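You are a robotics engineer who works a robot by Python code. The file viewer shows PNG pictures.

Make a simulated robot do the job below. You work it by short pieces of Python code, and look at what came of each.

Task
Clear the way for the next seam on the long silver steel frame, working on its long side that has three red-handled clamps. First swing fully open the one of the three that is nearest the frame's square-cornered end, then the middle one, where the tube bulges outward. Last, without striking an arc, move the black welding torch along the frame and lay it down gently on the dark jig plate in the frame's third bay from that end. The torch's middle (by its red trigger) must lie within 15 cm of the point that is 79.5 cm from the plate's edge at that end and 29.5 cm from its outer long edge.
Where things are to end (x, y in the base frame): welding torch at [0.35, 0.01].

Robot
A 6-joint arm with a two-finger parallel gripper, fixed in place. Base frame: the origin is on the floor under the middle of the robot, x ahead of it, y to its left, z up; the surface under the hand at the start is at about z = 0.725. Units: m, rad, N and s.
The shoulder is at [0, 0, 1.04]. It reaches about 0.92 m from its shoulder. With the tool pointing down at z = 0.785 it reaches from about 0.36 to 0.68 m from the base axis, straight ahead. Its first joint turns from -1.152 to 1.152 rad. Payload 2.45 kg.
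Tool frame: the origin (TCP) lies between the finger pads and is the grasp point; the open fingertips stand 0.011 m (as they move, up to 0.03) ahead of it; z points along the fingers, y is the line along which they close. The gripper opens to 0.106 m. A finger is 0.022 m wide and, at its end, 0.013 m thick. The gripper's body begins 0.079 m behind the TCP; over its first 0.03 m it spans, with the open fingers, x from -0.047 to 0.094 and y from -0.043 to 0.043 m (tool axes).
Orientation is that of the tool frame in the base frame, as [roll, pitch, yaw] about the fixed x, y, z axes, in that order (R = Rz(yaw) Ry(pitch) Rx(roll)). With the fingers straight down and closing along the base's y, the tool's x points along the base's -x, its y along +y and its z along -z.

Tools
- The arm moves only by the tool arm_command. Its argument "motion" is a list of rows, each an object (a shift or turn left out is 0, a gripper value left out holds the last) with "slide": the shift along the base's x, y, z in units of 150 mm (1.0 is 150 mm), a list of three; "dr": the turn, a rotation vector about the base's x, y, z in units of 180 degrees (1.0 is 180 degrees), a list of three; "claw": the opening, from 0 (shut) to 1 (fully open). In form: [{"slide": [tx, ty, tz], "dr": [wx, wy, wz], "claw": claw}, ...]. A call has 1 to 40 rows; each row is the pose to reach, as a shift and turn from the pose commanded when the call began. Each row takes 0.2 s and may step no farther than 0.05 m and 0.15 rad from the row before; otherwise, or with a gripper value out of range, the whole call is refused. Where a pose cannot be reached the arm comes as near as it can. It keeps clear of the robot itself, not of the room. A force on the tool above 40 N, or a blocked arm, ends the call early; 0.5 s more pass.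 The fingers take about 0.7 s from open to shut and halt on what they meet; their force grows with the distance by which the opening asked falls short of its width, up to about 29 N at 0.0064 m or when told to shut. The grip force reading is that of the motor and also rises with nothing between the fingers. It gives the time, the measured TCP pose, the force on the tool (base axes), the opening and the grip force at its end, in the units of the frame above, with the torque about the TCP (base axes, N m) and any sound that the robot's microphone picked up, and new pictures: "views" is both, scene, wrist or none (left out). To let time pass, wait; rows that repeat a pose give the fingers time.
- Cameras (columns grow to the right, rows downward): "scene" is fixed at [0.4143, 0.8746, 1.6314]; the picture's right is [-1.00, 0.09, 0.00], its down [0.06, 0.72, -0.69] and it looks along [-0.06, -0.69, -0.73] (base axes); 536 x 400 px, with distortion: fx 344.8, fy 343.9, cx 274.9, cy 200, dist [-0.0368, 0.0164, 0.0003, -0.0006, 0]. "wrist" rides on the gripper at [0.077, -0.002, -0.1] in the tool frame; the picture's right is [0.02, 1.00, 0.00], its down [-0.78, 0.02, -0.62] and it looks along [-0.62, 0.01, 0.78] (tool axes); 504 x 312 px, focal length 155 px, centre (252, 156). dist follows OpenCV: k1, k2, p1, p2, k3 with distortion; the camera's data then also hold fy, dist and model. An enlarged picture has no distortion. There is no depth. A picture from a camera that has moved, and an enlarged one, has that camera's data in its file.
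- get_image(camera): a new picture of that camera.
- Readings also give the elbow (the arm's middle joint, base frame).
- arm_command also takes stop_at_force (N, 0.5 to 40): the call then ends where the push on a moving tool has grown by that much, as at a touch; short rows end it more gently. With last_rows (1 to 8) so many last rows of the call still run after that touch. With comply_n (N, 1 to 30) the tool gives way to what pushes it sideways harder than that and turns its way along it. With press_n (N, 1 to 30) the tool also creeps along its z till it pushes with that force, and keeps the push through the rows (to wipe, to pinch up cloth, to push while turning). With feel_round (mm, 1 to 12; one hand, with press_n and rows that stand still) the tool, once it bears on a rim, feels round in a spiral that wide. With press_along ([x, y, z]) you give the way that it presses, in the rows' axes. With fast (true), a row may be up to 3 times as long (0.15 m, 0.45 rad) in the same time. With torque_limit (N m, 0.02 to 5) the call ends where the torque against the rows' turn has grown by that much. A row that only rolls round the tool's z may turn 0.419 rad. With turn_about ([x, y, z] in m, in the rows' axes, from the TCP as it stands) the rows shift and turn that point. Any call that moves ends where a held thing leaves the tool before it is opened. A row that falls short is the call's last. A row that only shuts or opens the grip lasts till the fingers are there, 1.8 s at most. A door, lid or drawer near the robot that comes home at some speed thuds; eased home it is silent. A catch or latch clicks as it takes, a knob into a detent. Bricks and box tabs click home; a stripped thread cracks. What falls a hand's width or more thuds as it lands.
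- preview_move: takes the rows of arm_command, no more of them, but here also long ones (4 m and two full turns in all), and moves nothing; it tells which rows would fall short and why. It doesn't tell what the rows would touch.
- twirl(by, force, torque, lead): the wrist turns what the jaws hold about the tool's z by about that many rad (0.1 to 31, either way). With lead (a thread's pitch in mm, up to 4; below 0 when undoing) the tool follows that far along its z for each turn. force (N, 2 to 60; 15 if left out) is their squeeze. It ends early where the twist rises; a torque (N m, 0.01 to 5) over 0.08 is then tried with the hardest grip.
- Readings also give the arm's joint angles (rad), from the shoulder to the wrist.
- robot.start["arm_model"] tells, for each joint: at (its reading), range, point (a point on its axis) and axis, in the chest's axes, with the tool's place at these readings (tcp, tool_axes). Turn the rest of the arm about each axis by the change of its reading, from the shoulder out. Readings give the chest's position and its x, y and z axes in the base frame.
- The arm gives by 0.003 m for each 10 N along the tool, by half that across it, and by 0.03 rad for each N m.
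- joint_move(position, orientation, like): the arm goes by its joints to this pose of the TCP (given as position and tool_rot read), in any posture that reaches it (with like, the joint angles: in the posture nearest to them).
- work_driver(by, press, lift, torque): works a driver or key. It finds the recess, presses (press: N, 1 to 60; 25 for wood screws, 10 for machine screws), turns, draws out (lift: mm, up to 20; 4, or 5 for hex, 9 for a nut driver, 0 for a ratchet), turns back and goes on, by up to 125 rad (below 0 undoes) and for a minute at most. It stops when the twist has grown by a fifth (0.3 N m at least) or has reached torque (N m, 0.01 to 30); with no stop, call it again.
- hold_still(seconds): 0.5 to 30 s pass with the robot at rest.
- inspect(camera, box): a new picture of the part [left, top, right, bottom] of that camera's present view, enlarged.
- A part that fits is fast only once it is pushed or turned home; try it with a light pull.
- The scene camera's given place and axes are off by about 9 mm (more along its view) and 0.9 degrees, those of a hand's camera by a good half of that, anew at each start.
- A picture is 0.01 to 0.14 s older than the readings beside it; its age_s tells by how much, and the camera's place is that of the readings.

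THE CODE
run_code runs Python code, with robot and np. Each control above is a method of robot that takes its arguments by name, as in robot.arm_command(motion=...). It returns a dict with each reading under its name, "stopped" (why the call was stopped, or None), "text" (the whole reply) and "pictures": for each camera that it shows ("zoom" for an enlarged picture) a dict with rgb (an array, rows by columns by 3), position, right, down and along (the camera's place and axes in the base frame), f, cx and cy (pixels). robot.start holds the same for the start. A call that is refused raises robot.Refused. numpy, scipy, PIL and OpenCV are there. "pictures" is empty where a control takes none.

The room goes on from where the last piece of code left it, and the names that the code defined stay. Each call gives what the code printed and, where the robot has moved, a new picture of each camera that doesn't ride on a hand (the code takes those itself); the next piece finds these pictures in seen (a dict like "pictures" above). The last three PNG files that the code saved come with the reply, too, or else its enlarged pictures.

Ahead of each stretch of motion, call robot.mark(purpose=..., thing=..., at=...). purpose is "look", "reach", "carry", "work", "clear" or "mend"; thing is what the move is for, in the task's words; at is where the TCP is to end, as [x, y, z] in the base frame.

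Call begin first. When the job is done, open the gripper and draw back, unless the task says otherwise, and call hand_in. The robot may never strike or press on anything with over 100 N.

Request:
begin()

```text
The code runs in /workdir/runs/start0.
time: 0.0
position: [0.3692, -0.0728, 1.1074]
tool_rot: [-3.142, -0.001, -3.141]
contact_force: [-0.1, -0.3, -0.6]
ft_torque: [-0.01, -0.01, 0.0]
width: 0.1061
grip_force: 0.0
joint angles: [0.192, -0.035, 0.0, 1.634, 0.0, 1.571, -0.192]
elbow: [-0.0122, 0.0027, 1.3507]
chest position: [-0.0002, 0.0004, 1.0403]
chest axes: [[1.0, -0.0002, 0.0], [0.0002, 1.0, 0.0], [0.0, 0.0, 1.0]]
at 0 s; pictures: scene
```

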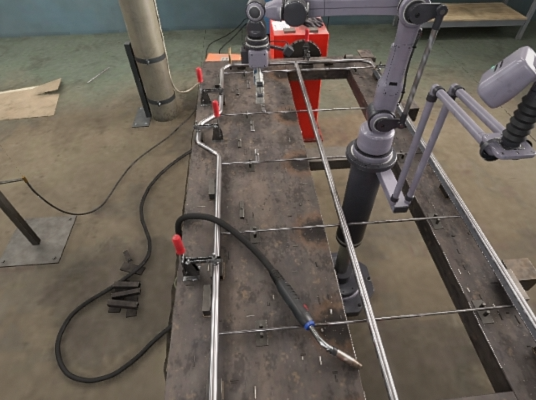

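```python
from PIL import Image
import cv2
print(robot.start.keys())
print(robot.start['arm_model'])
print(robot.start['text'])
s=robot.get_image(camera='scene')
p=s['pictures']['scene']
print({k:v for k,v in p.items() if k!='rgb'})
Image.fromarray(p['rgb']).resize((1608,1200),Image.LANCZOS).save('scene.png')
w=robot.get_image(camera='wrist')
p=w['pictures']['wrist']
print({k:v for k,v in p.items() if k!='rgb'})
Image.fromarray(p['rgb']).resize((1512,936),Image.LANCZOS).save('wrist.png')
```

```text
dict_keys(['stopped', 'text', 'time', 'position', 'tool_rot', 'contact_force', 'ft_torque', 'width', 'grip_force', 'joint angles', 'elbow', 'chest position', 'chest axes', 'pictures', 'arm_model'])
{'at': [0.19164, -0.03508, 0.0, 1.63433, 0.00035, 1.57045, -0.19164], 'range': [[-1.11701, 1.11701], [-0.90757, 1.46608], [0.0, 0.0], [0.48869, 2.9147], [-2.86234, 2.86234], [-2.00713, 2.00713], [-3.00197, 3.00197]], 'point': [[0.0, 0.0, -0.115], [0.0, 0.0, 0.0], [-0.0032, 0.0006, 0.0935], [-0.0108, 0.0021, 0.3118], [0.2714, -0.0527, 0.2935], [0.3696, -0.0717, 0.2935], [0.3696, -0.0717, 0.2295]], 'axis': [[0.0, 0.0, -1.0], [0.0, 0.0, 0.0], [0.0, 0.0, 0.0], [0.0, 0.0, 0.0], [0.9817, -0.1905, 0.0], [0.1905, 0.9817, 0.0003], [0.0003, 0.0002, -1.0]], 'slides': [False, False, False, False, False, False, False], 'tcp': [0.3696, -0.0717, 0.0675], 'tool_axes': [[-1.0, 0.0001, -0.0003], [0.0001, 1.0, 0.0002], [0.0003, 0.0002, -1.0]]}
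time: 0.0
position: [0.3692, -0.0728, 1.1074]
tool_rot: [-3.142, -0.001, -3.141]
contact_force: [-0.1, -0.3, -0.6]
ft_torque: [-0.01, -0.01, 0.0]
width: 0.1061
grip_force: 0.0
joint angles: [0.192, -0.035, 0.0, 1.634, 0.0, 1.571, -0.192]
elbow: [-0.0122, 0.0027, 1.3507]
chest position: [-0.0002, 0.0004, 1.0403]
chest axes: [[1.0, -0.0002, 0.0], [0.0002, 1.0, 0.0], [0.0, 0.0, 1.0]]
{'position': array([0.4143, 0.8746, 1.6314]), 'right': array([-0.9963,  0.0859,  0.    ]), 'down': array([ 0.0623,  0.7225, -0.6886]), 'along': array([-0.0592, -0.686 , -0.7252]), 'f': 344.8, 'cx': 274.9, 'cy': 200.0, 'fy': 343.9, 'dist': array([-0.0368,  0.0164,  0.0003, -0.0006,  0.    ]), 'model': 'radial', 'age_s': 0.03}
{'position': array([ 0.2935, -0.0738,  1.2068]), 'right': array([-2.110e-02,  9.998e-01,  2.000e-04]), 'down': array([0.7833, 0.0164, 0.6214]), 'along': array([ 0.6212,  0.0133, -0.7835]), 'f': 155.2, 'cx': 252.0, 'cy': 156.0, 'age_s': 0.026}
at 0 s; pictures: scene.png, wrist.png
```

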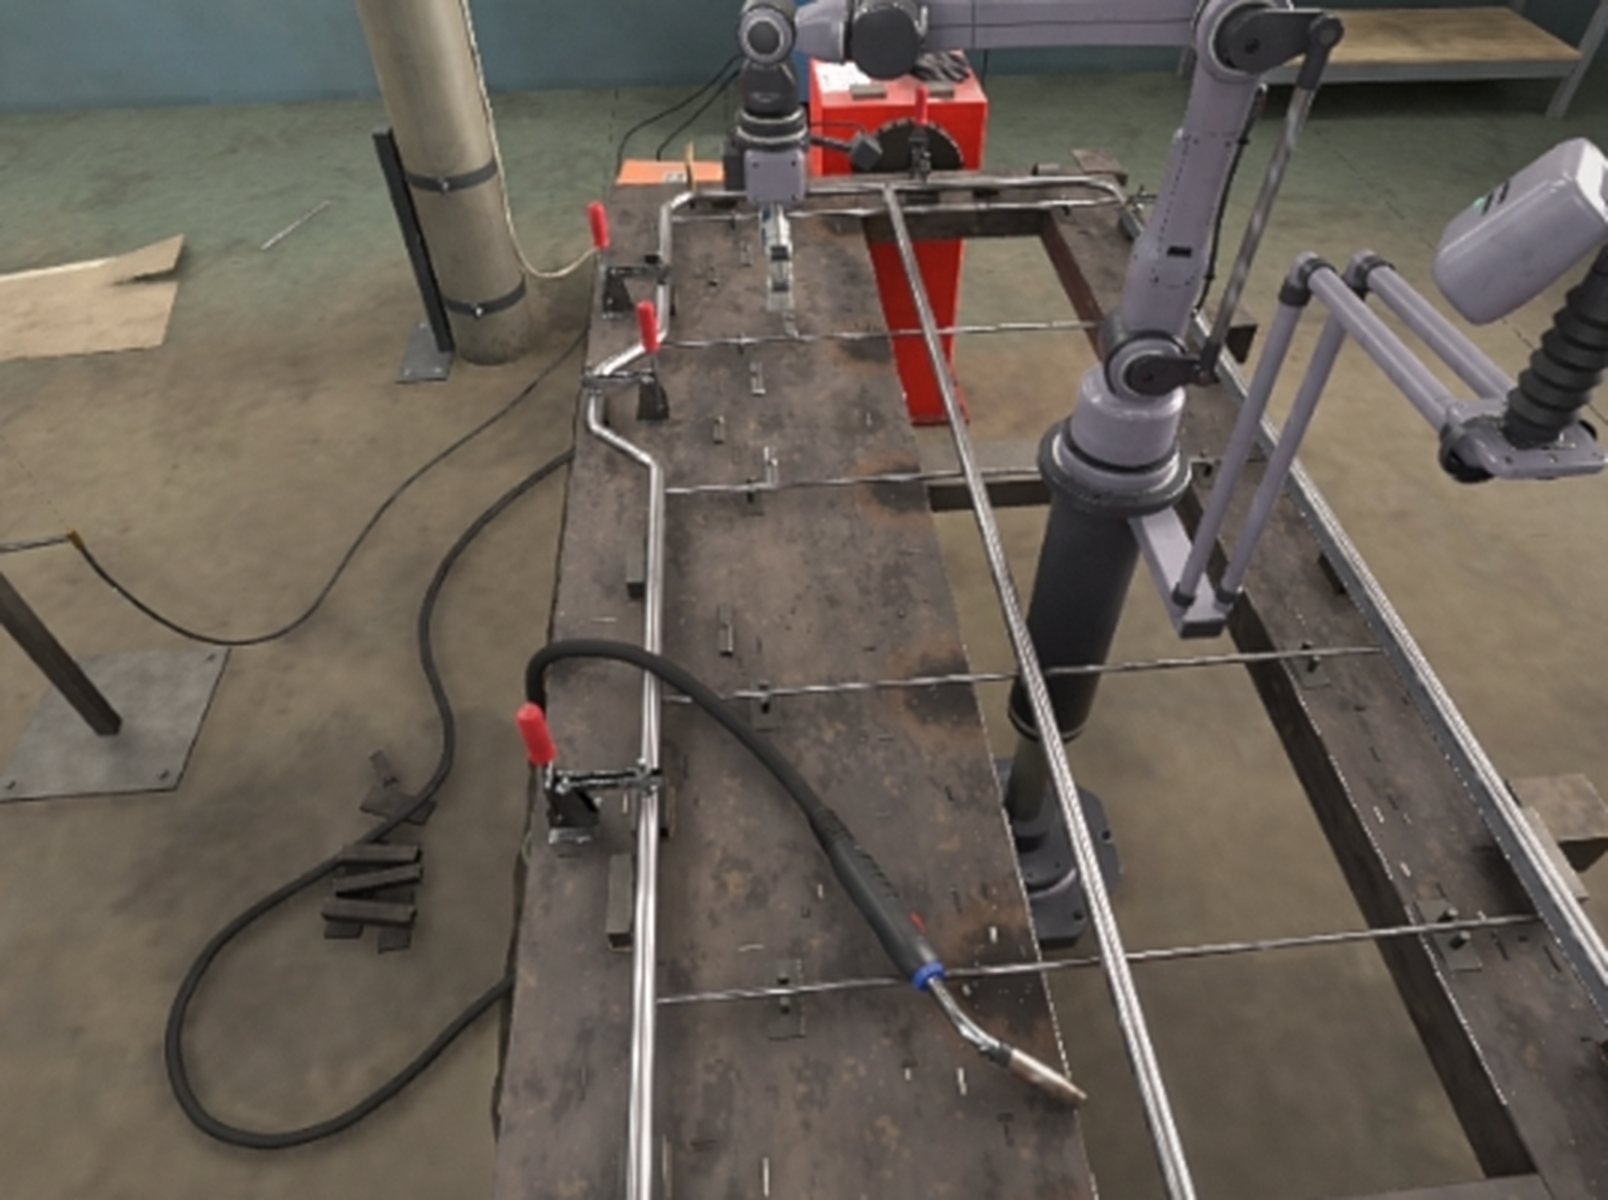

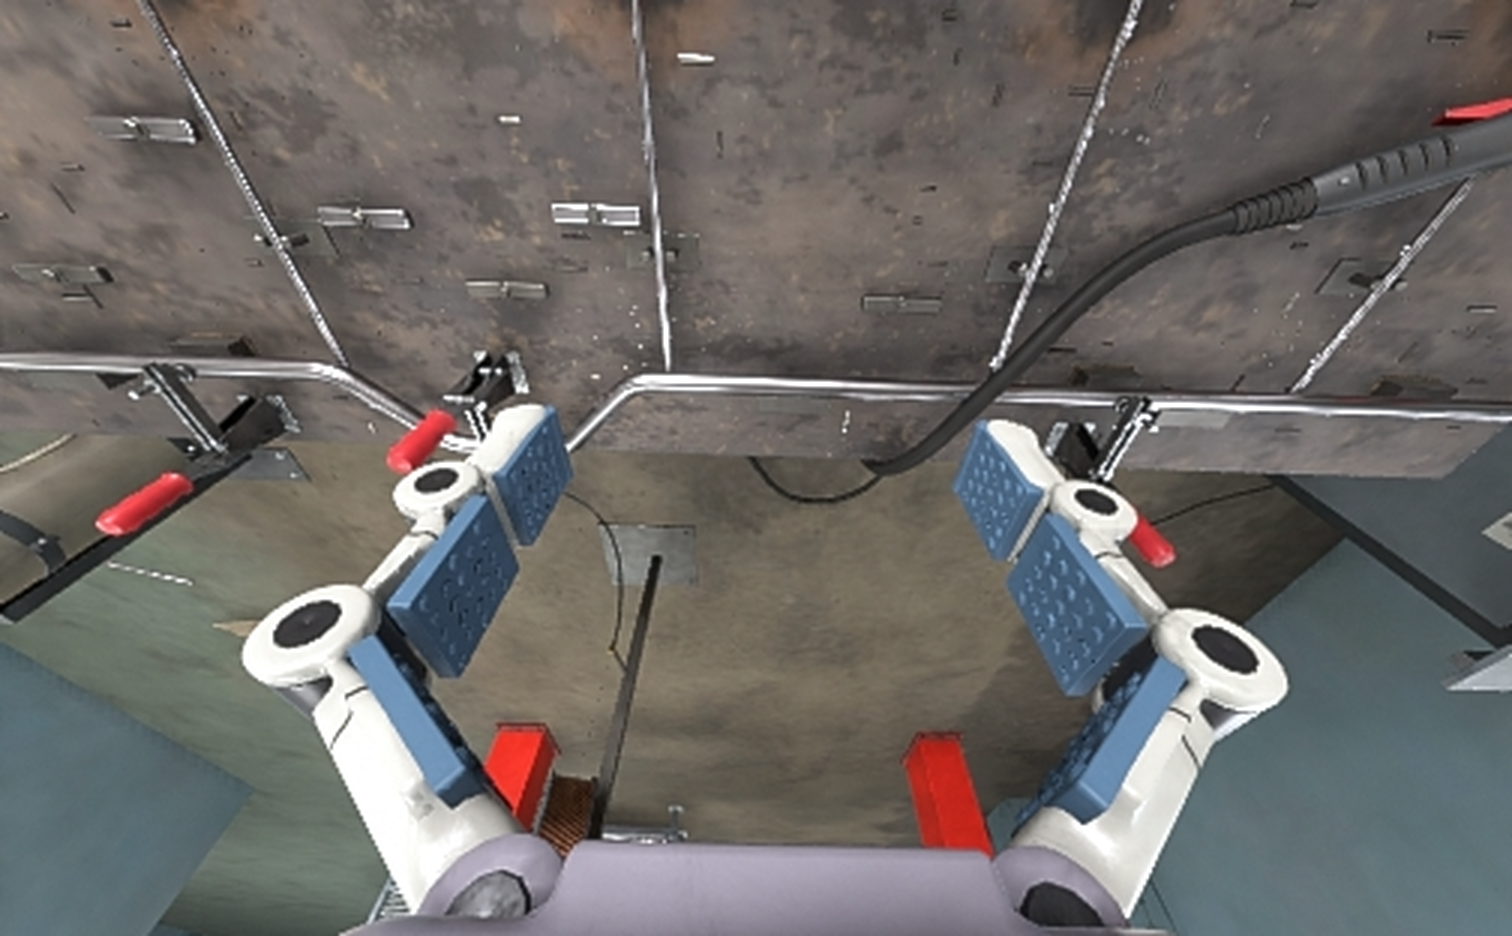

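```python
S0=s['pictures']['scene']; W0=w['pictures']['wrist']
def zoom(cam,box,name=None):
    r=robot.inspect(camera=cam,box=box)
    p=r['pictures']['zoom']
    if name:
        im=Image.fromarray(p['rgb'])
        im.save(name)
    print(p['rgb'].shape,{k:v for k,v in p.items() if k!='rgb'})
    return p
z1=zoom('scene',[180,58,250,118],'z1.png')
z2=zoom('scene',[180,92,250,152],'z2.png')
z3=zoom('scene',[160,225,240,295],'z3.png')
```

```text
(396, 536, 3) {'position': array([0.4143, 0.8746, 1.6314]), 'right': array([-0.9963,  0.0859,  0.    ]), 'down': array([ 0.0623,  0.7225, -0.6886]), 'along': array([-0.0592, -0.686 , -0.7252]), 'f': 2231.7, 'cx': 658.1, 'cy': 929.2, 'age_s': 0.03}
(396, 536, 3) {'position': array([0.4143, 0.8746, 1.6314]), 'right': array([-0.9963,  0.0859,  0.    ]), 'down': array([ 0.0623,  0.7225, -0.6886]), 'along': array([-0.0592, -0.686 , -0.7252]), 'f': 2244.0, 'cx': 659.7, 'cy': 709.1, 'age_s': 0.03}
(396, 536, 3) {'position': array([0.4143, 0.8746, 1.6314]), 'right': array([-0.9963,  0.0859,  0.    ]), 'down': array([ 0.0623,  0.7225, -0.6886]), 'along': array([-0.0592, -0.686 , -0.7252]), 'f': 1929.5, 'cx': 688.9, 'cy': -140.6, 'age_s': 0.03}
at 0 s; pictures: z1.png, z2.png, z3.png
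```

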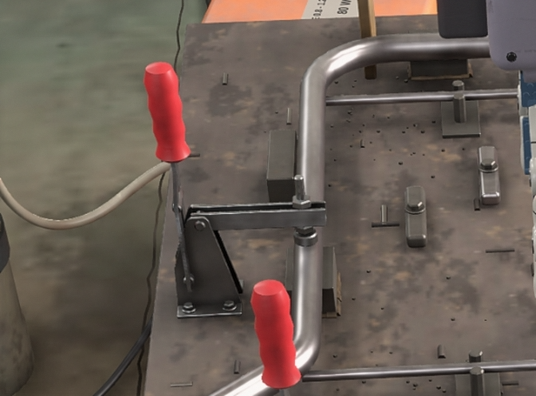

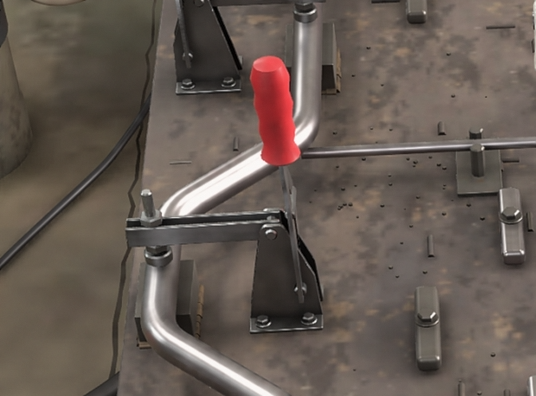

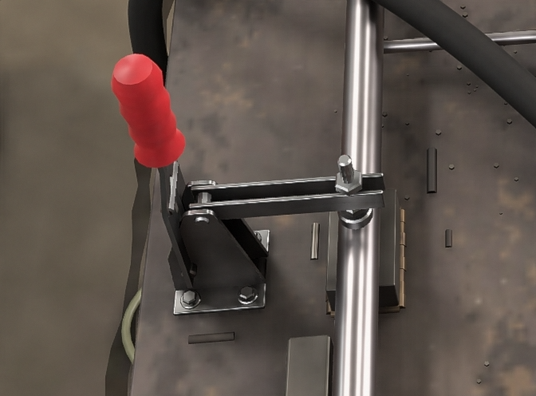

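```python
def zoom(cam,box,name=None,scale=2):
    r=robot.inspect(camera=cam,box=box)
    p=r['pictures']['zoom']
    if name:
        im=Image.fromarray(p['rgb'])
        im=im.resize((im.width*scale,im.height*scale),Image.LANCZOS)
        im.save(name)
    return p
a1=zoom('scene',[186,62,242,108],'z1.png')
a2=zoom('scene',[186,97,242,143],'z2.png')
a3=zoom('wrist',[25,110,115,185],'z3.png')
for p in (a1,a2,a3): print(p['rgb'].shape,p['f'],p['cx'],p['cy'])
```

```text
(396, 536, 3) 2906.4 784.2 1175.4
(396, 536, 3) 2927.3 786.8 881.7
(312, 504, 3) 645.6 1009.1 191.4
at 0 s; pictures: z1.png, z2.png, z3.png
```

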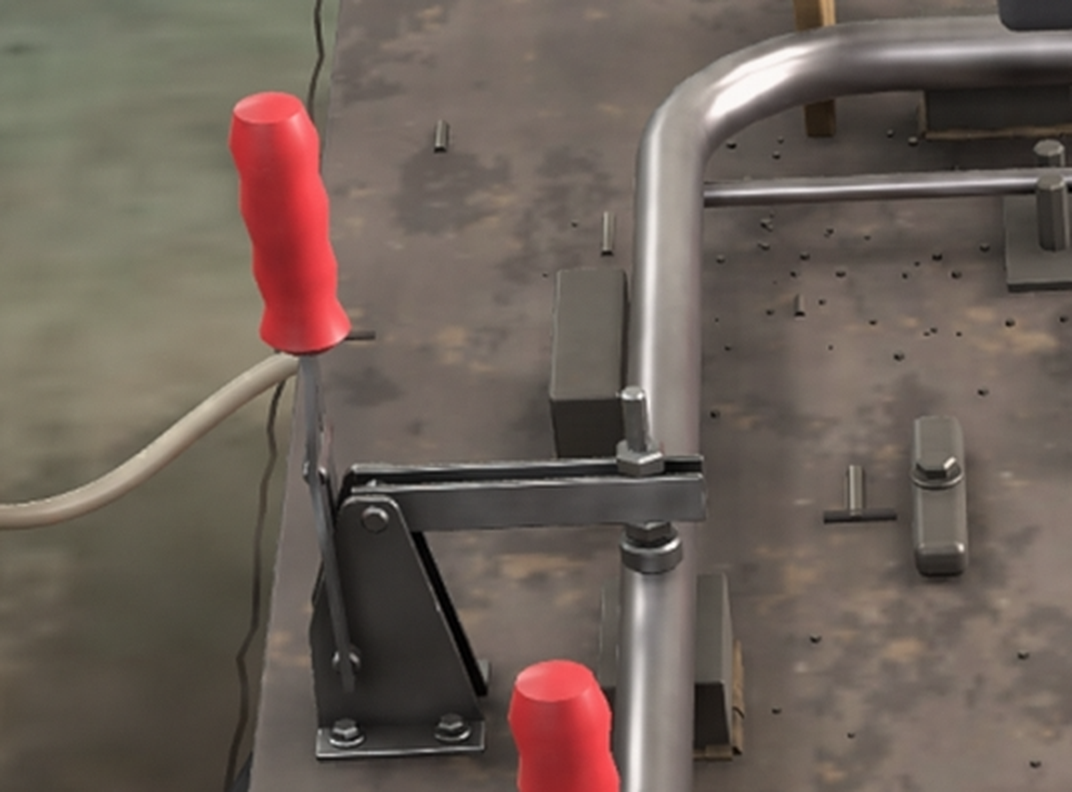

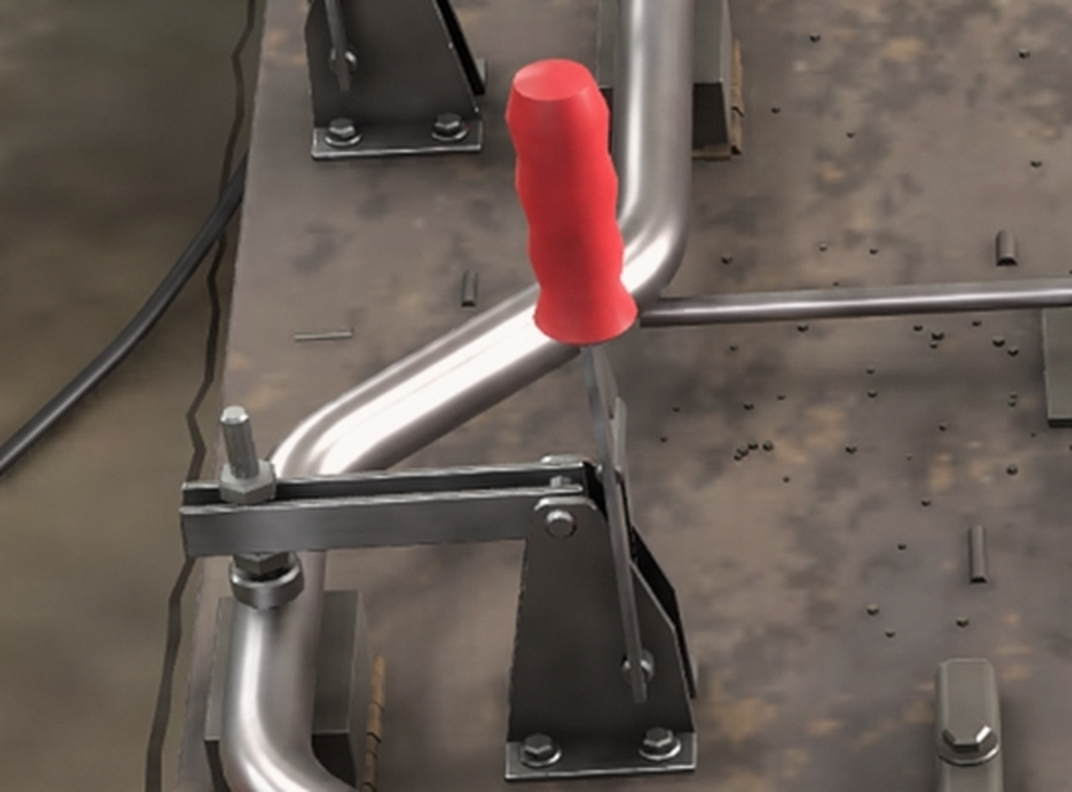

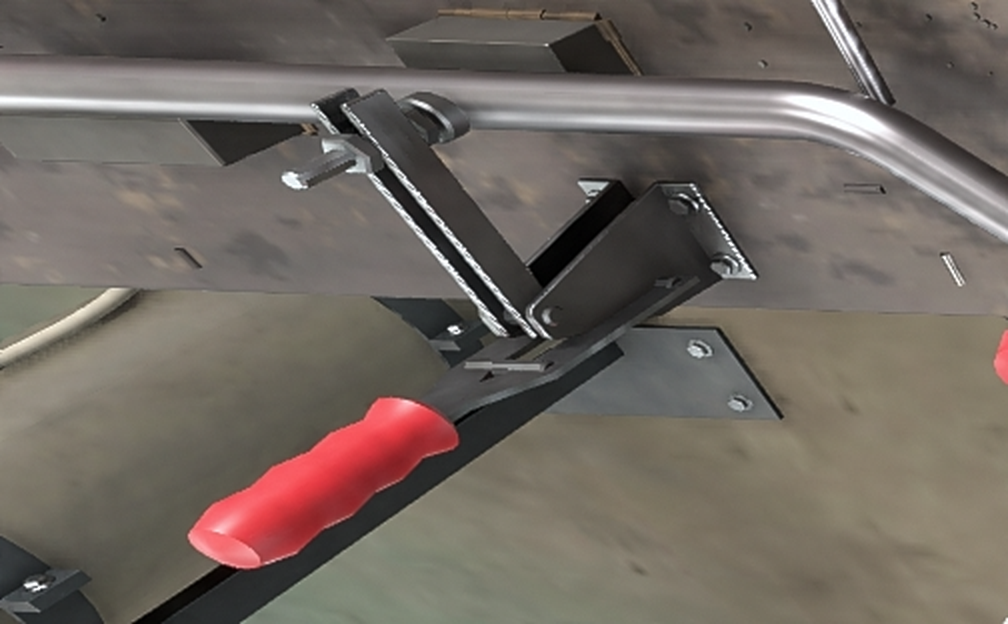

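```python
a4=zoom('wrist',[115,108,195,163],'z1.png')
a5=zoom('scene',[255,255,375,380],'z2.png')
a6=zoom('wrist',[390,15,504,95],'z3.png')
for p in (a4,a5,a6): print(p['rgb'].shape,p['f'],p['cx'],p['cy'])
```

```text
(312, 504, 3) 880.3 802.3 272.3
(396, 536, 3) 1071.0 141.6 -171.4
(312, 504, 3) 605.2 -478.8 549.9
at 0 s; pictures: z1.png, z2.png, z3.png
```

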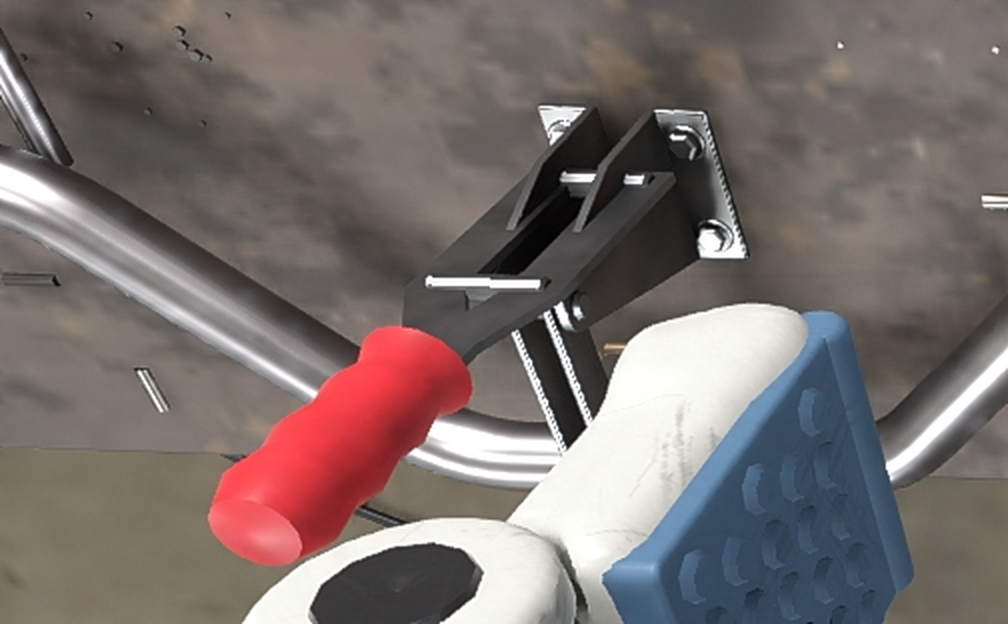

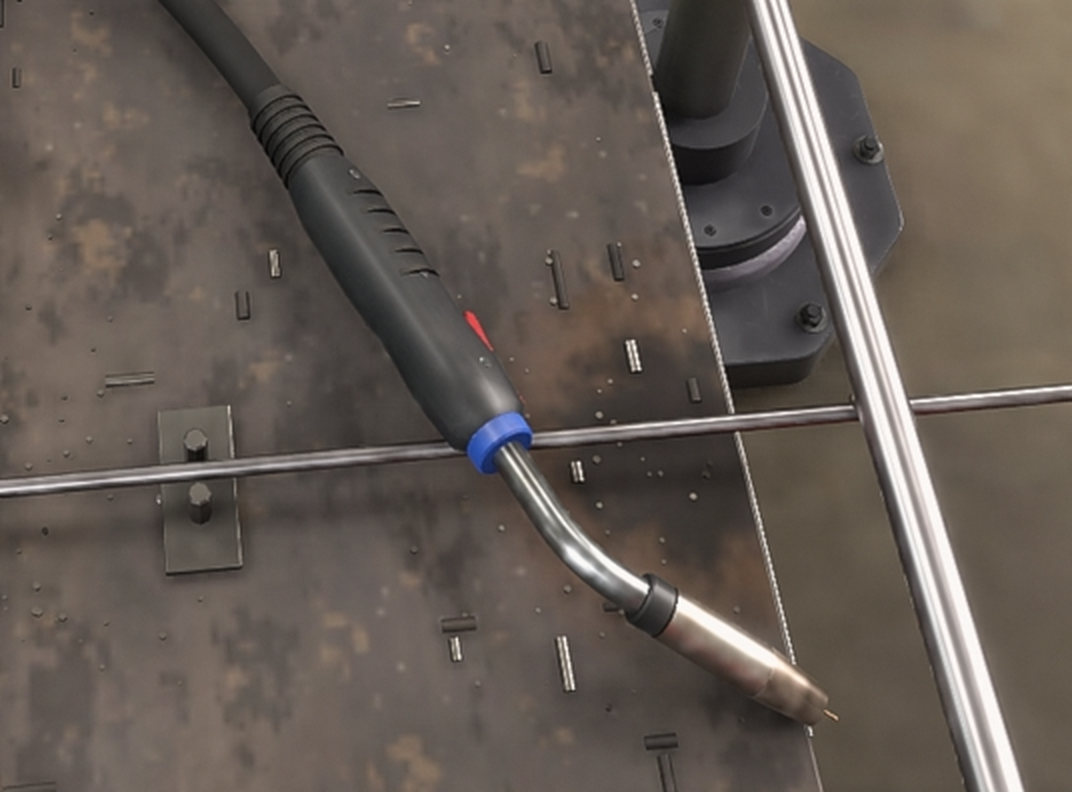

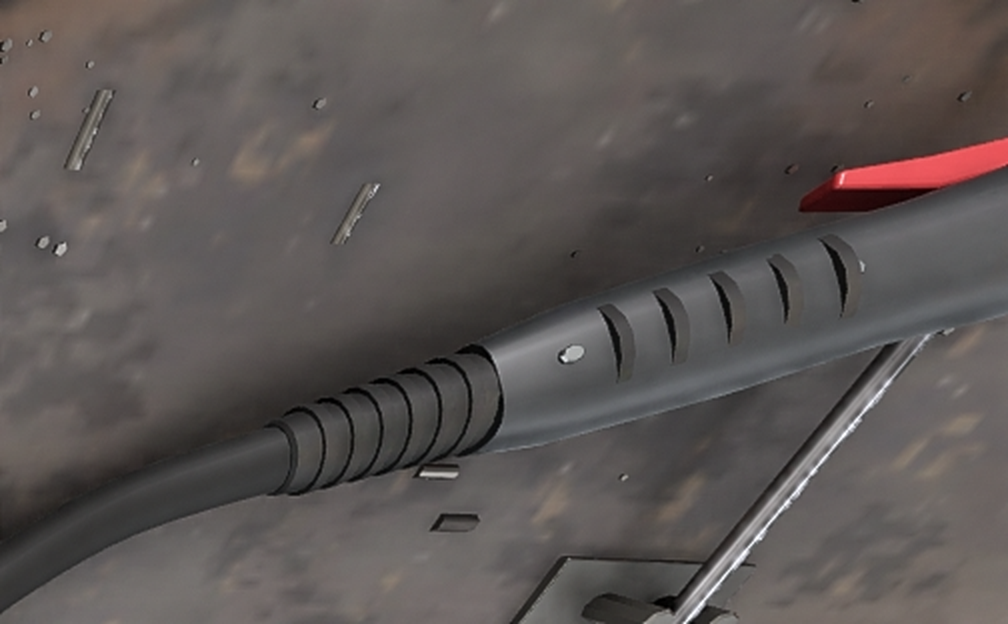

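```python
from scipy.spatial.transform import Rotation as Rot
from scipy.optimize import least_squares
np.set_printoptions(precision=4,suppress=True,linewidth=150)
def ray(p,u,v,sc=1):
    u=(u+0.5)/sc-0.5; v=(v+0.5)/sc-0.5
    if 'dist' in p and p.get('dist') is not None:
        K=np.array([[p['f'],0,p['cx']],[0,p.get('fy',p['f']),p['cy']],[0,0,1]])
        x,y=cv2.undistortPoints(np.array([[[u,v]]],float),K,np.array(p['dist']))[0,0]
    else:
        x=(u-p['cx'])/p['f']; y=(v-p['cy'])/p['f']
    d=x*np.array(p['right'])+y*np.array(p['down'])+np.array(p['along'])
    return np.array(p['position'],float),d/np.linalg.norm(d)
def tri(rays):
    A=np.zeros((3,3));b=np.zeros(3)
    for o,d in rays:
        M=np.eye(3)-np.outer(d,d);A+=M;b+=M@o
    X=np.linalg.solve(A,b)
    return X,[np.linalg.norm(np.cross(X-o,d)) for o,d in rays]
def onz(r,z):
    o,d=r; return o+d*(z-o[2])/d[2]
obs={
'c1top':[(a1,268,108),(a3,224,548)],
'c1spin':[(a1,634,394),(a3,293,180)],
'c1arm':[(a1,374,518),(a3,550,315)],
'c1boltO':[(a1,345,727),(a3,720,265)],
'c1boltI':[(a1,451,722),(a3,678,202)],
'c1corO':[(a1,318,756),(a3,757,277)],
'c1corI':[(a1,484,749),(a3,694,184)],
'c1piv':[(a1,347,661),(a3,677,283)],
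'c2top':[(a2,553,80),(a4,256,531)],
'c2arm':[(a2,559,523),(a4,578,310)],
'c2boltO':[(a2,540,742),(a4,709,238)],
'c2boltI':[(a2,659,737),(a4,680,144)],
'c2corO':[(a2,505,778),(a4,747,257)],
'c2corI':[(a2,695,768),(a4,706,112)],
'c2piv':[(a2,640,668),(a4,648,180)],
'stub1':[(a2,324,334),(a4,152,389)],
'stub2':[(a2,469,288),(a4,30,280)],
'screw':[(a5,354,174),(a6,571,353)],
'stub3':[(a5,403,103),(a6,355,213)],
}
for k,v in obs.items():
    X,e=tri([ray(p,u,vv,2) for p,u,vv in v]); print(k,X,np.round(e,4))
```

```text
c1top [ 0.6386 -0.7069  0.8876] [0.0049 0.0049]
c1spin [ 0.5454 -0.7039  0.7969] [0.0084 0.0084]
c1arm [ 0.6225 -0.6843  0.7727] [0.0081 0.0081]
c1boltO [ 0.6371 -0.6682  0.7146] [0.0094 0.0094]
c1boltI [ 0.6056 -0.6689  0.7135] [0.0103 0.0103]
c1corO [ 0.6449 -0.6574  0.7122] [0.0091 0.0091]
c1corI [ 0.5958 -0.6556  0.7129] [0.0095 0.0095]
c1piv [ 0.6338 -0.6701  0.7344] [0.0096 0.0096]
c2top [ 0.544  -0.3715  0.9024] [0.0062 0.0062]
c2arm [ 0.554  -0.353   0.7924] [0.0071 0.0071]
c2boltO [ 0.5647 -0.3436  0.7337] [0.0081 0.0081]
c2boltI [ 0.5343 -0.3428  0.7339] [0.0085 0.0085]
c2corO [ 0.574  -0.3367  0.7283] [0.008 0.008]
c2corI [ 0.5254 -0.3337  0.7309] [0.0084 0.0084]
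c2piv [ 0.5367 -0.3452  0.7529] [0.0089 0.0089]
stub1 [ 0.6352 -0.5587  0.7165] [0.0086 0.0086]
stub2 [ 0.5953 -0.5789  0.7158] [0.0094 0.0094]
screw [0.3375 0.3886 0.78  ] [0.0034 0.0034]
stub3 [0.3064 0.3317 0.7432] [0.0039 0.0039]
at 0 s; pictures: none, as the robot has not moved
```

```python
def full_hi(cam,x0,y0,x1,y1,tw,th,S):
    # stitch undistorted zoom tiles in one pinhole picture with focal S
    tiles=[]
    for y in np.arange(y0,y1-1,th*0.9):
        for x in np.arange(x0,x1-1,tw*0.9):
            W,H=(536,400) if cam=='scene' else (504,312)
            xx=min(x,W-tw);yy=min(y,H-th)
            tiles.append(robot.inspect(camera=cam,box=[int(xx),int(yy),int(xx+tw),int(yy+th)])['pictures']['zoom'])
    mins=np.min([[-t['cx']/t['f'],-t['cy']/t['f']] for t in tiles],0)
    maxs=np.max([[(t['rgb'].shape[1]-t['cx'])/t['f'],(t['rgb'].shape[0]-t['cy'])/t['f']] for t in tiles],0)
    cx,cy=-mins*S; Wd,Hd=np.ceil((maxs-mins)*S).astype(int)
    acc=np.zeros((Hd,Wd,3),np.float32);wt=np.zeros((Hd,Wd),np.float32)
    for t in tiles:
        k=S/t['f'];M=np.array([[k,0,cx-k*t['cx']],[0,k,cy-k*t['cy']]])
        h,wd=t['rgb'].shape[:2]
        m=np.outer(np.minimum(np.arange(h),np.arange(h)[::-1]),np.minimum(np.arange(wd),np.arange(wd)[::-1])).astype(np.float32)
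        mm=cv2.warpAffine(m,M,(Wd,Hd))
        acc+=cv2.warpAffine(t['rgb'].astype(np.float32),M,(Wd,Hd),flags=cv2.INTER_CUBIC,borderMode=cv2.BORDER_REPLICATE)*mm[...,None];wt+=mm
    out=dict(tiles[0]);out.update(rgb=np.clip(acc/np.maximum(wt,1e-6)[...,None],0,255).astype(np.uint8),f=S,cx=cx,cy=cy)
    return out
import time
t=time.time()
SH=full_hi('scene',150,40,400,400,107,80,1600)
WH=full_hi('wrist',0,0,504,200,126,78,600)
print(time.time()-t,SH['rgb'].shape,WH['rgb'].shape)
Image.fromarray(SH['rgb']).save('SH.png');Image.fromarray(WH['rgb']).save('WH.png')
```

```text
21.016220808029175 (1703, 1423, 3) (843, 1949, 3)
at 0 s; pictures: SH.png, WH.png
```

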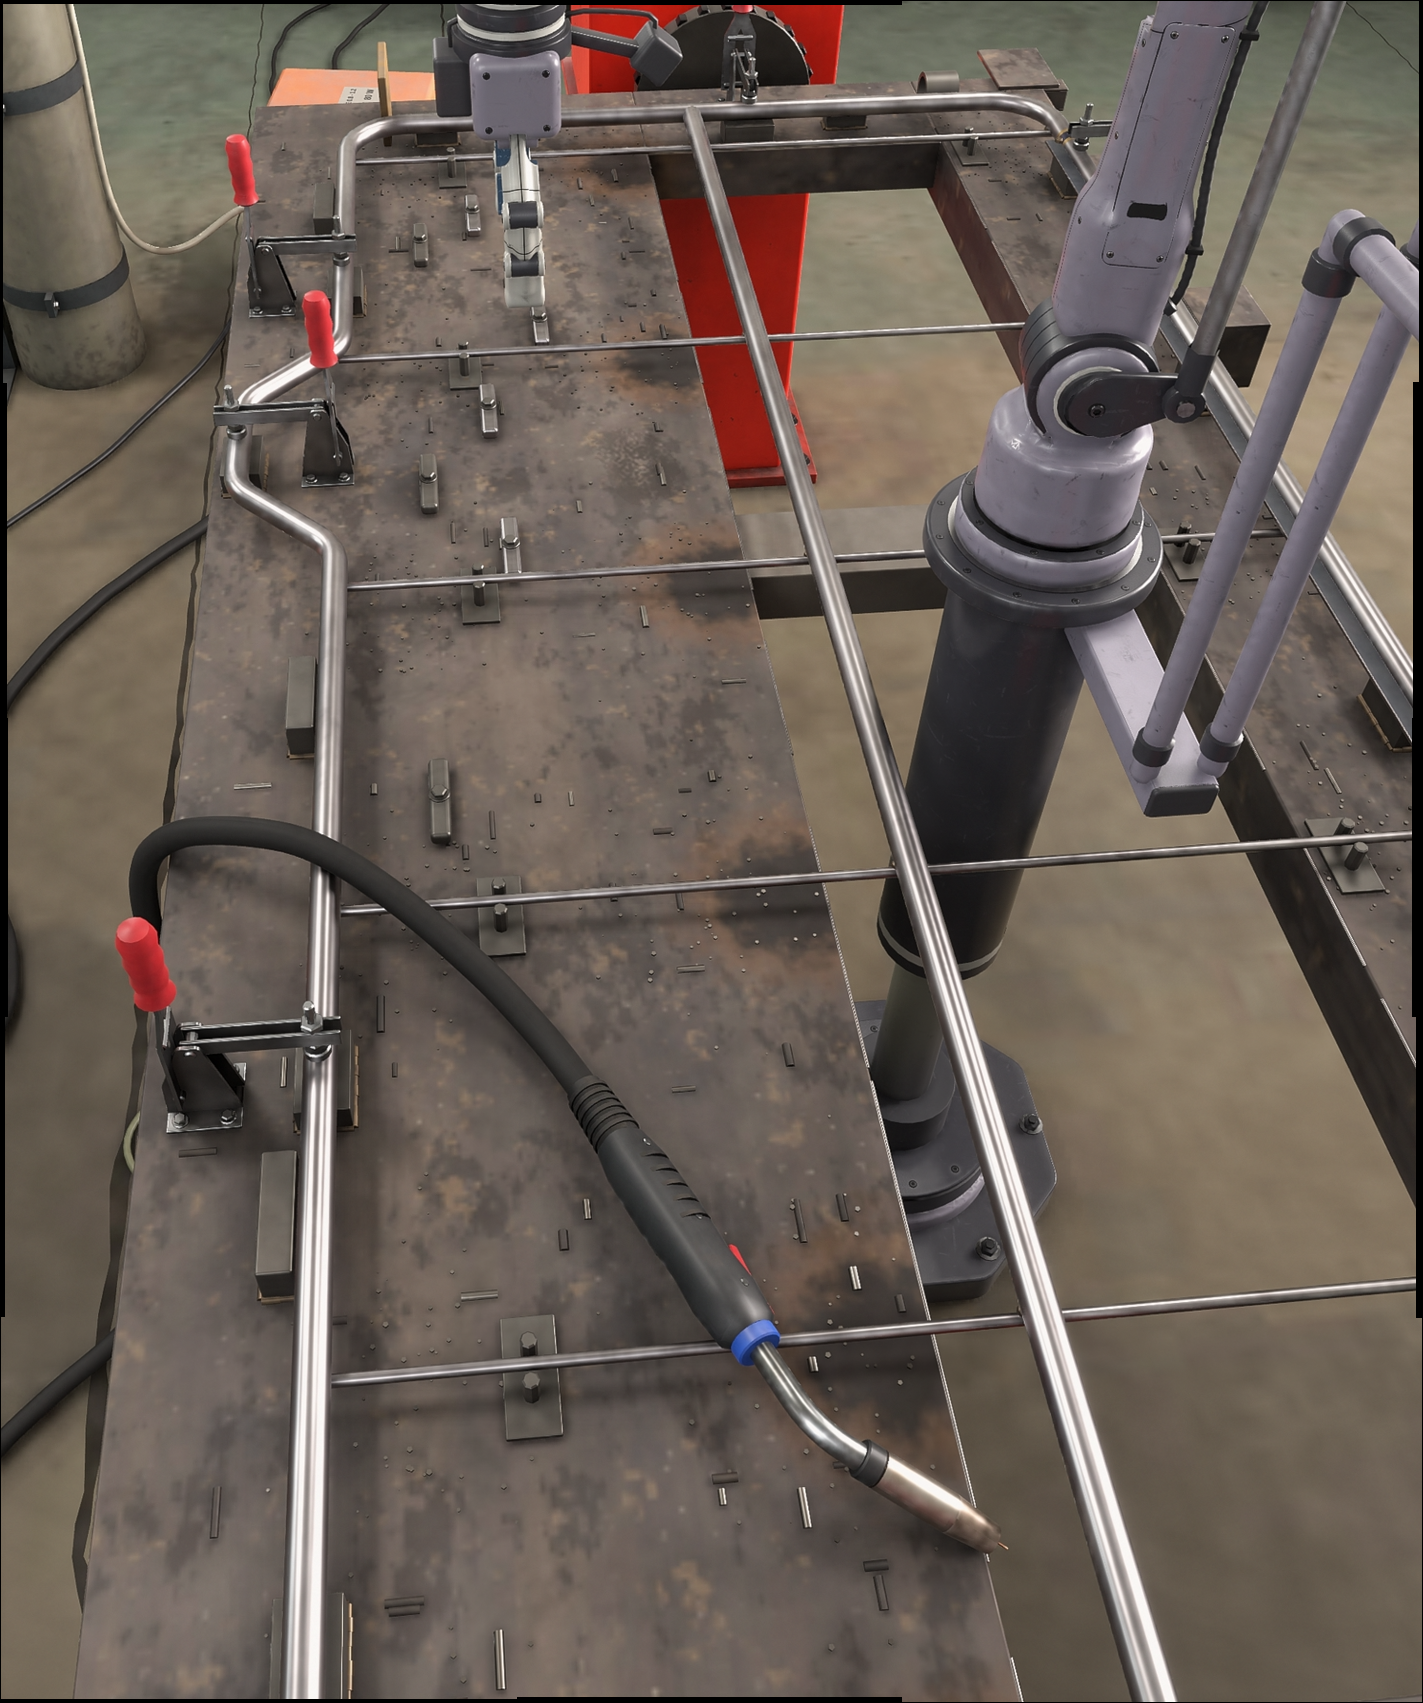

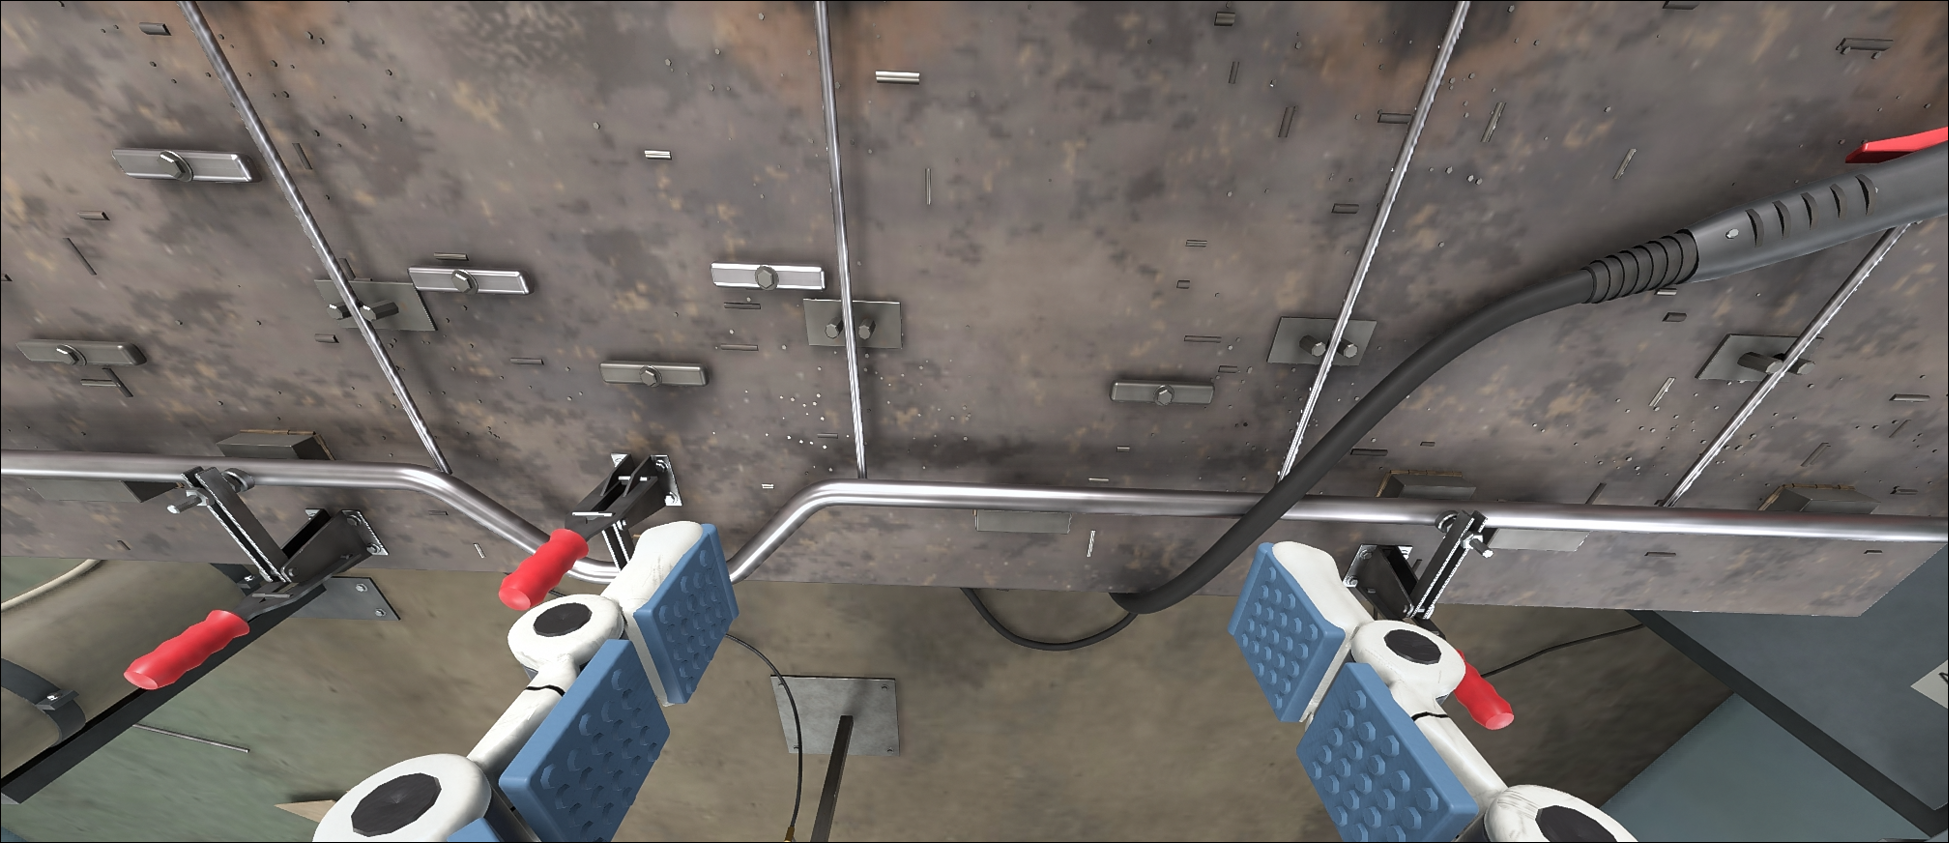

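```python
print('plate corner +y',onz(ray(WH,1860,615),0.725),' plate corner -y',onz(ray(SH,258,106),0.725))
def proj(p,X):
    X=np.asarray(X,float)-p['position']
    z=X@p['along']
    return np.stack([p['cx']+p['f']*(X@p['right'])/z,p['cy']+p['f']*(X@p['down'])/z],-1)
def ortho(p,z=0.725,xr=(0.1,0.72),yr=(-0.85,0.85),res=0.001):
    xs=np.arange(xr[0],xr[1],res);ys=np.arange(yr[0],yr[1],res)
    Y,X=np.meshgrid(ys,xs)
    uv=proj(p,np.stack([X,Y,np.full_like(X,z)],-1)).astype(np.float32)
    return cv2.remap(p['rgb'],uv[...,0],uv[...,1],cv2.INTER_LINEAR)
oS=ortho(SH);oW=ortho(WH)
Image.fromarray(np.vstack([oS,oW])).save('ortho.png')
```

```text
plate corner +y [0.6719 0.8569 0.725 ]  plate corner -y [ 0.6678 -1.1545  0.725 ]
at 0 s; pictures: ortho.png
```

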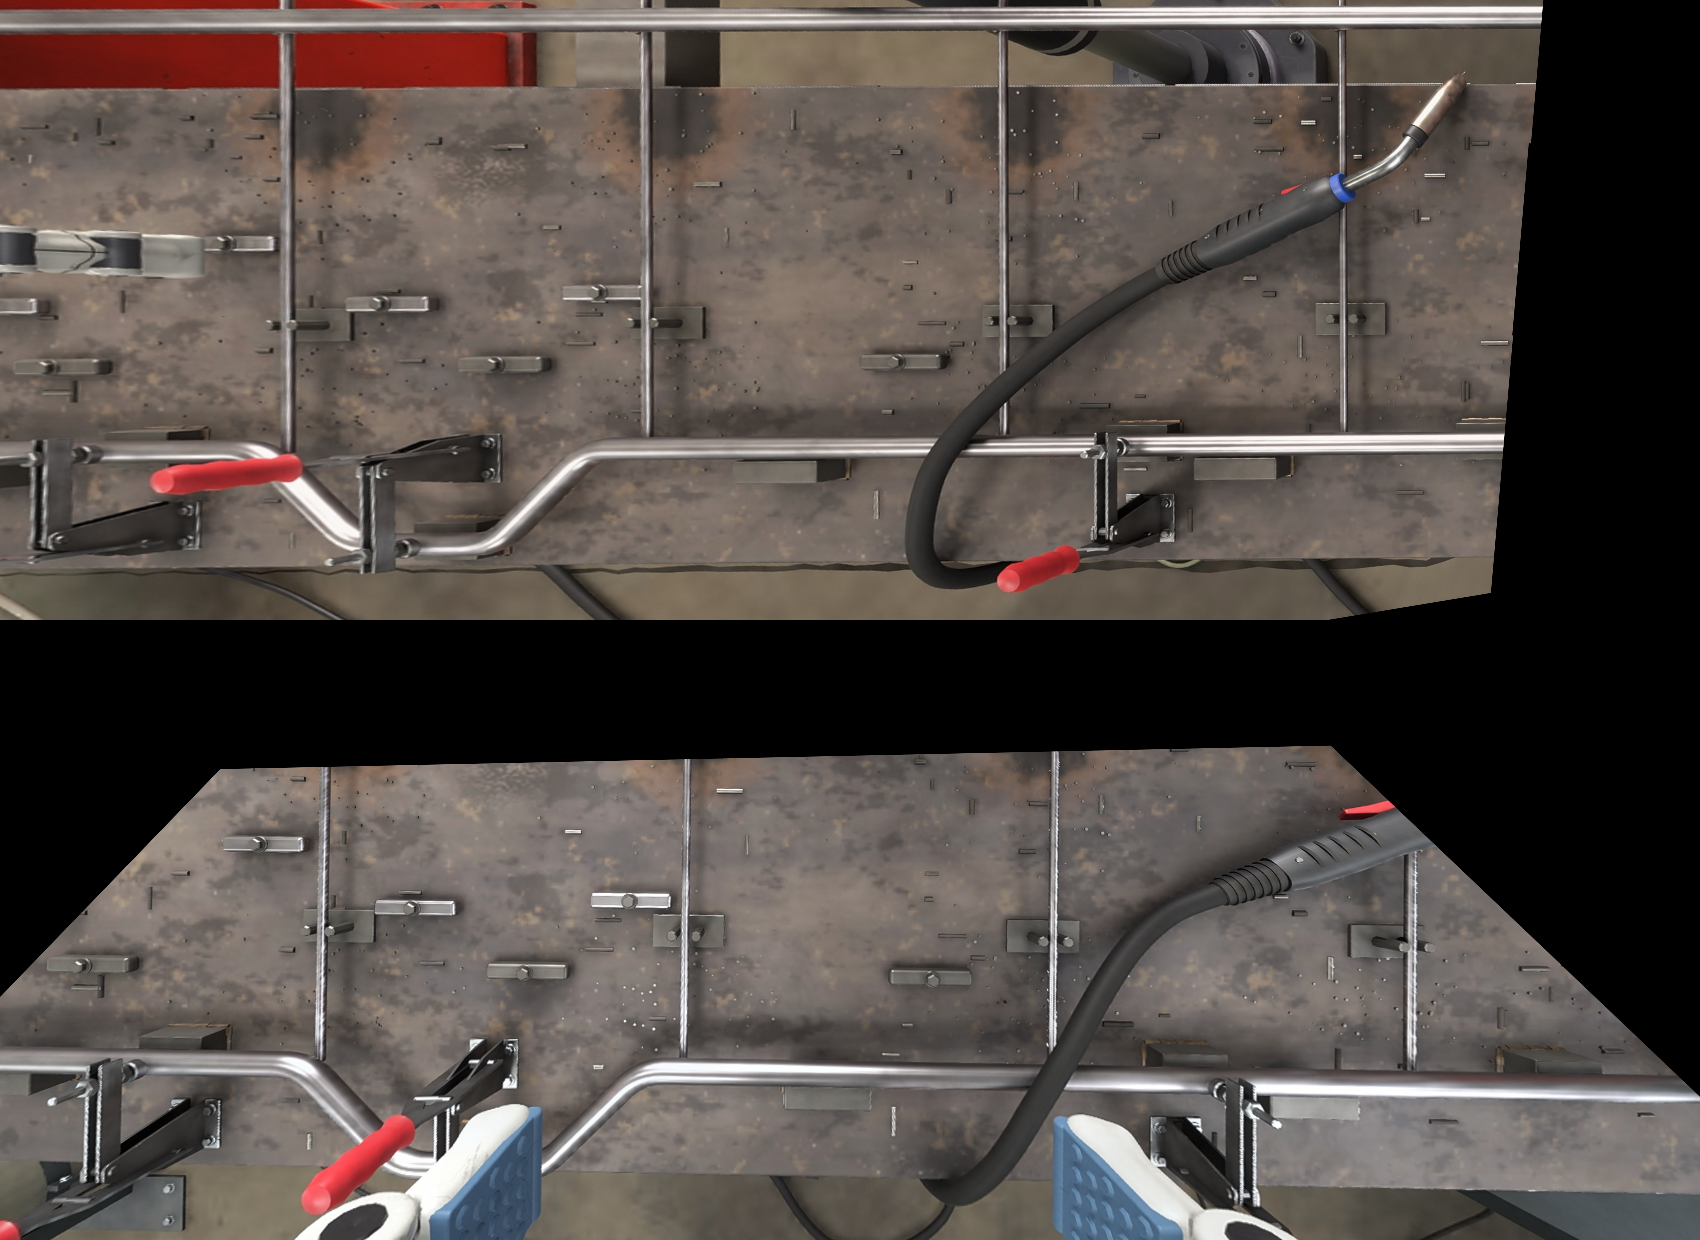

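```python
def prep(im):
    g=cv2.cvtColor(im,cv2.COLOR_RGB2GRAY).astype(np.float32)
    return cv2.GaussianBlur(g,(0,0),1.2)-cv2.GaussianBlur(g,(0,0),10)
def match(pA,pB,z=0.725,xr=(0.1,0.72),yr=(-0.85,0.85),R=45,h=22,step=24,thr=0.7):
    A=ortho(pA,z,xr,yr);B=ortho(pB,z,xr,yr);a=prep(A);b=prep(B);out=[]
    for r in range(h+R,a.shape[0]-h-R,step):
        for c in range(h+R,a.shape[1]-h-R,step):
            if not(0.2<xr[0]+r*0.001<0.64): continue
            if A[r-h:r+h+1,c-h:c+h+1].max(-1).min()==0: continue
            T=a[r-h:r+h+1,c-h:c+h+1]
            if np.abs(T).max()>35: continue
            m=cv2.matchTemplate(b[r-h-R:r+h+R+1,c-h-R:c+h+R+1],T,cv2.TM_CCOEFF_NORMED)
            i,j=np.unravel_index(m.argmax(),m.shape)
            if m[i,j]<thr or min(i,j)==0 or max(i,j)==2*R: continue
            di=0.5*(m[i-1,j]-m[i+1,j])/(m[i-1,j]-2*m[i,j]+m[i+1,j]);dj=0.5*(m[i,j-1]-m[i,j+1])/(m[i,j-1]-2*m[i,j]+m[i,j+1])
            XA=np.array([xr[0]+r*0.001,yr[0]+c*0.001,z]);XB=XA+np.array([i+di-R,j+dj-R,0])*0.001
            out.append((proj(pA,XA),proj(pB,XB),XA,XB,m[i,j]))
    return out
M0=match(SH,WH)
print(len(M0))
Hm,inl=cv2.findHomography(np.array([m[2][:2] for m in M0])*1000,np.array([m[3][:2] for m in M0])*1000,cv2.RANSAC,1.5)
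M0=[m for m,i in zip(M0,inl.ravel()) if i];print(len(M0))
def adj(p,x):
    q=dict(p);Rm=Rot.from_rotvec(x[3:6]).as_matrix()
    q['position']=p['position']+x[:3]
    for k in('right','down','along'): q[k]=Rm@p[k]
    return q
def rays(p,uv):
    uv=np.asarray(uv,float)
    d=((uv[:,0]-p['cx'])/p['f'])[:,None]*p['right']+((uv[:,1]-p['cy'])/p['f'])[:,None]*p['down']+p['along']
    return d
def hit(p,uv,z):
    d=rays(p,uv);return p['position']+d*((z-p['position'][2])/d[:,2])[:,None]
uS=np.array([m[0] for m in M0]);uW=np.array([m[1] for m in M0])
def res(x):
    z=x[12]
    e=(hit(adj(SH,x[:6]),uS,z)-hit(adj(WH,x[6:12]),uW,z))[:,:2].ravel()/0.0007
    return np.r_[e,x[:3]/0.007,x[3:6]/0.011,x[6:9]/0.003,x[9:12]/0.006,(z-0.725)/0.002]
r=least_squares(res,np.r_[np.zeros(12),0.725],loss='soft_l1');xc=r.x
print(xc, np.std(res(xc)[:-13])*0.7,'mm'); print(np.sqrt(np.diag(np.linalg.inv(r.jac.T@r.jac))))
def fix(p):
    return adj(p,xc[:6]) if abs(p['position'][2]-1.6314)<1e-3 else adj(p,xc[6:12])
for k,v in obs.items():
    X,e=tri([ray(fix(p),u,vv,2) for p,u,vv in v]); print(k,X,np.round(e,4))
b1=zoom('scene',[166,230,232,286],'z1.png')
b2=zoom('wrist',[335,126,405,194],'z2.png')
b3=zoom('scene',[225,30,305,110],'z3.png')
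```

```text
296
242
[-0.0004  0.0006  0.003   0.0079  0.0002 -0.0155  0.0001 -0.0001 -0.0072 -0.0097  0.0056  0.0026  0.7262] 0.33520106838118463 mm
[0.005  0.0055 0.0054 0.0006 0.0006 0.0051 0.0029 0.0029 0.0033 0.0003 0.0008 0.0051 0.0024]
c1top [ 0.6069 -0.6502  0.909 ] [0. 0.]
c1spin [ 0.5199 -0.649   0.8231] [0.0003 0.0003]
c1arm [ 0.5957 -0.6416  0.7934] [0.0001 0.0001]
c1boltO [ 0.6127 -0.6355  0.7316] [0.0002 0.0002]
c1boltI [ 0.5824 -0.6363  0.7305] [0.0006 0.0006]
c1corO [ 0.6206 -0.6264  0.7284] [0. 0.]
c1corI [ 0.5733 -0.6244  0.7293] [0.0003 0.0003]
c1piv [ 0.6087 -0.635   0.7523] [0.0007 0.0007]
c2top [ 0.5258 -0.3543  0.9094] [0.0001 0.0001]
c2arm [ 0.539  -0.3446  0.795 ] [0.0007 0.0007]
c2boltO [ 0.5508 -0.3387  0.7336] [0.0001 0.0001]
c2boltI [ 0.5211 -0.3387  0.7329] [0. 0.]
c2corO [ 0.5602 -0.3322  0.728 ] [0.0001 0.0001]
c2corI [ 0.5127 -0.3304  0.729 ] [0.0002 0.0002]
c2piv [ 0.5231 -0.3401  0.7528] [0.0005 0.0005]
stub1 [ 0.6143 -0.5382  0.7271] [0.0002 0.0002]
stub2 [ 0.5752 -0.5568  0.7271] [0. 0.]
screw [0.3311 0.3886 0.7645] [0.0002 0.0002]
stub3 [0.2992 0.3318 0.7271] [0.0002 0.0002]
at 0 s; pictures: z1.png, z2.png, z3.png
```

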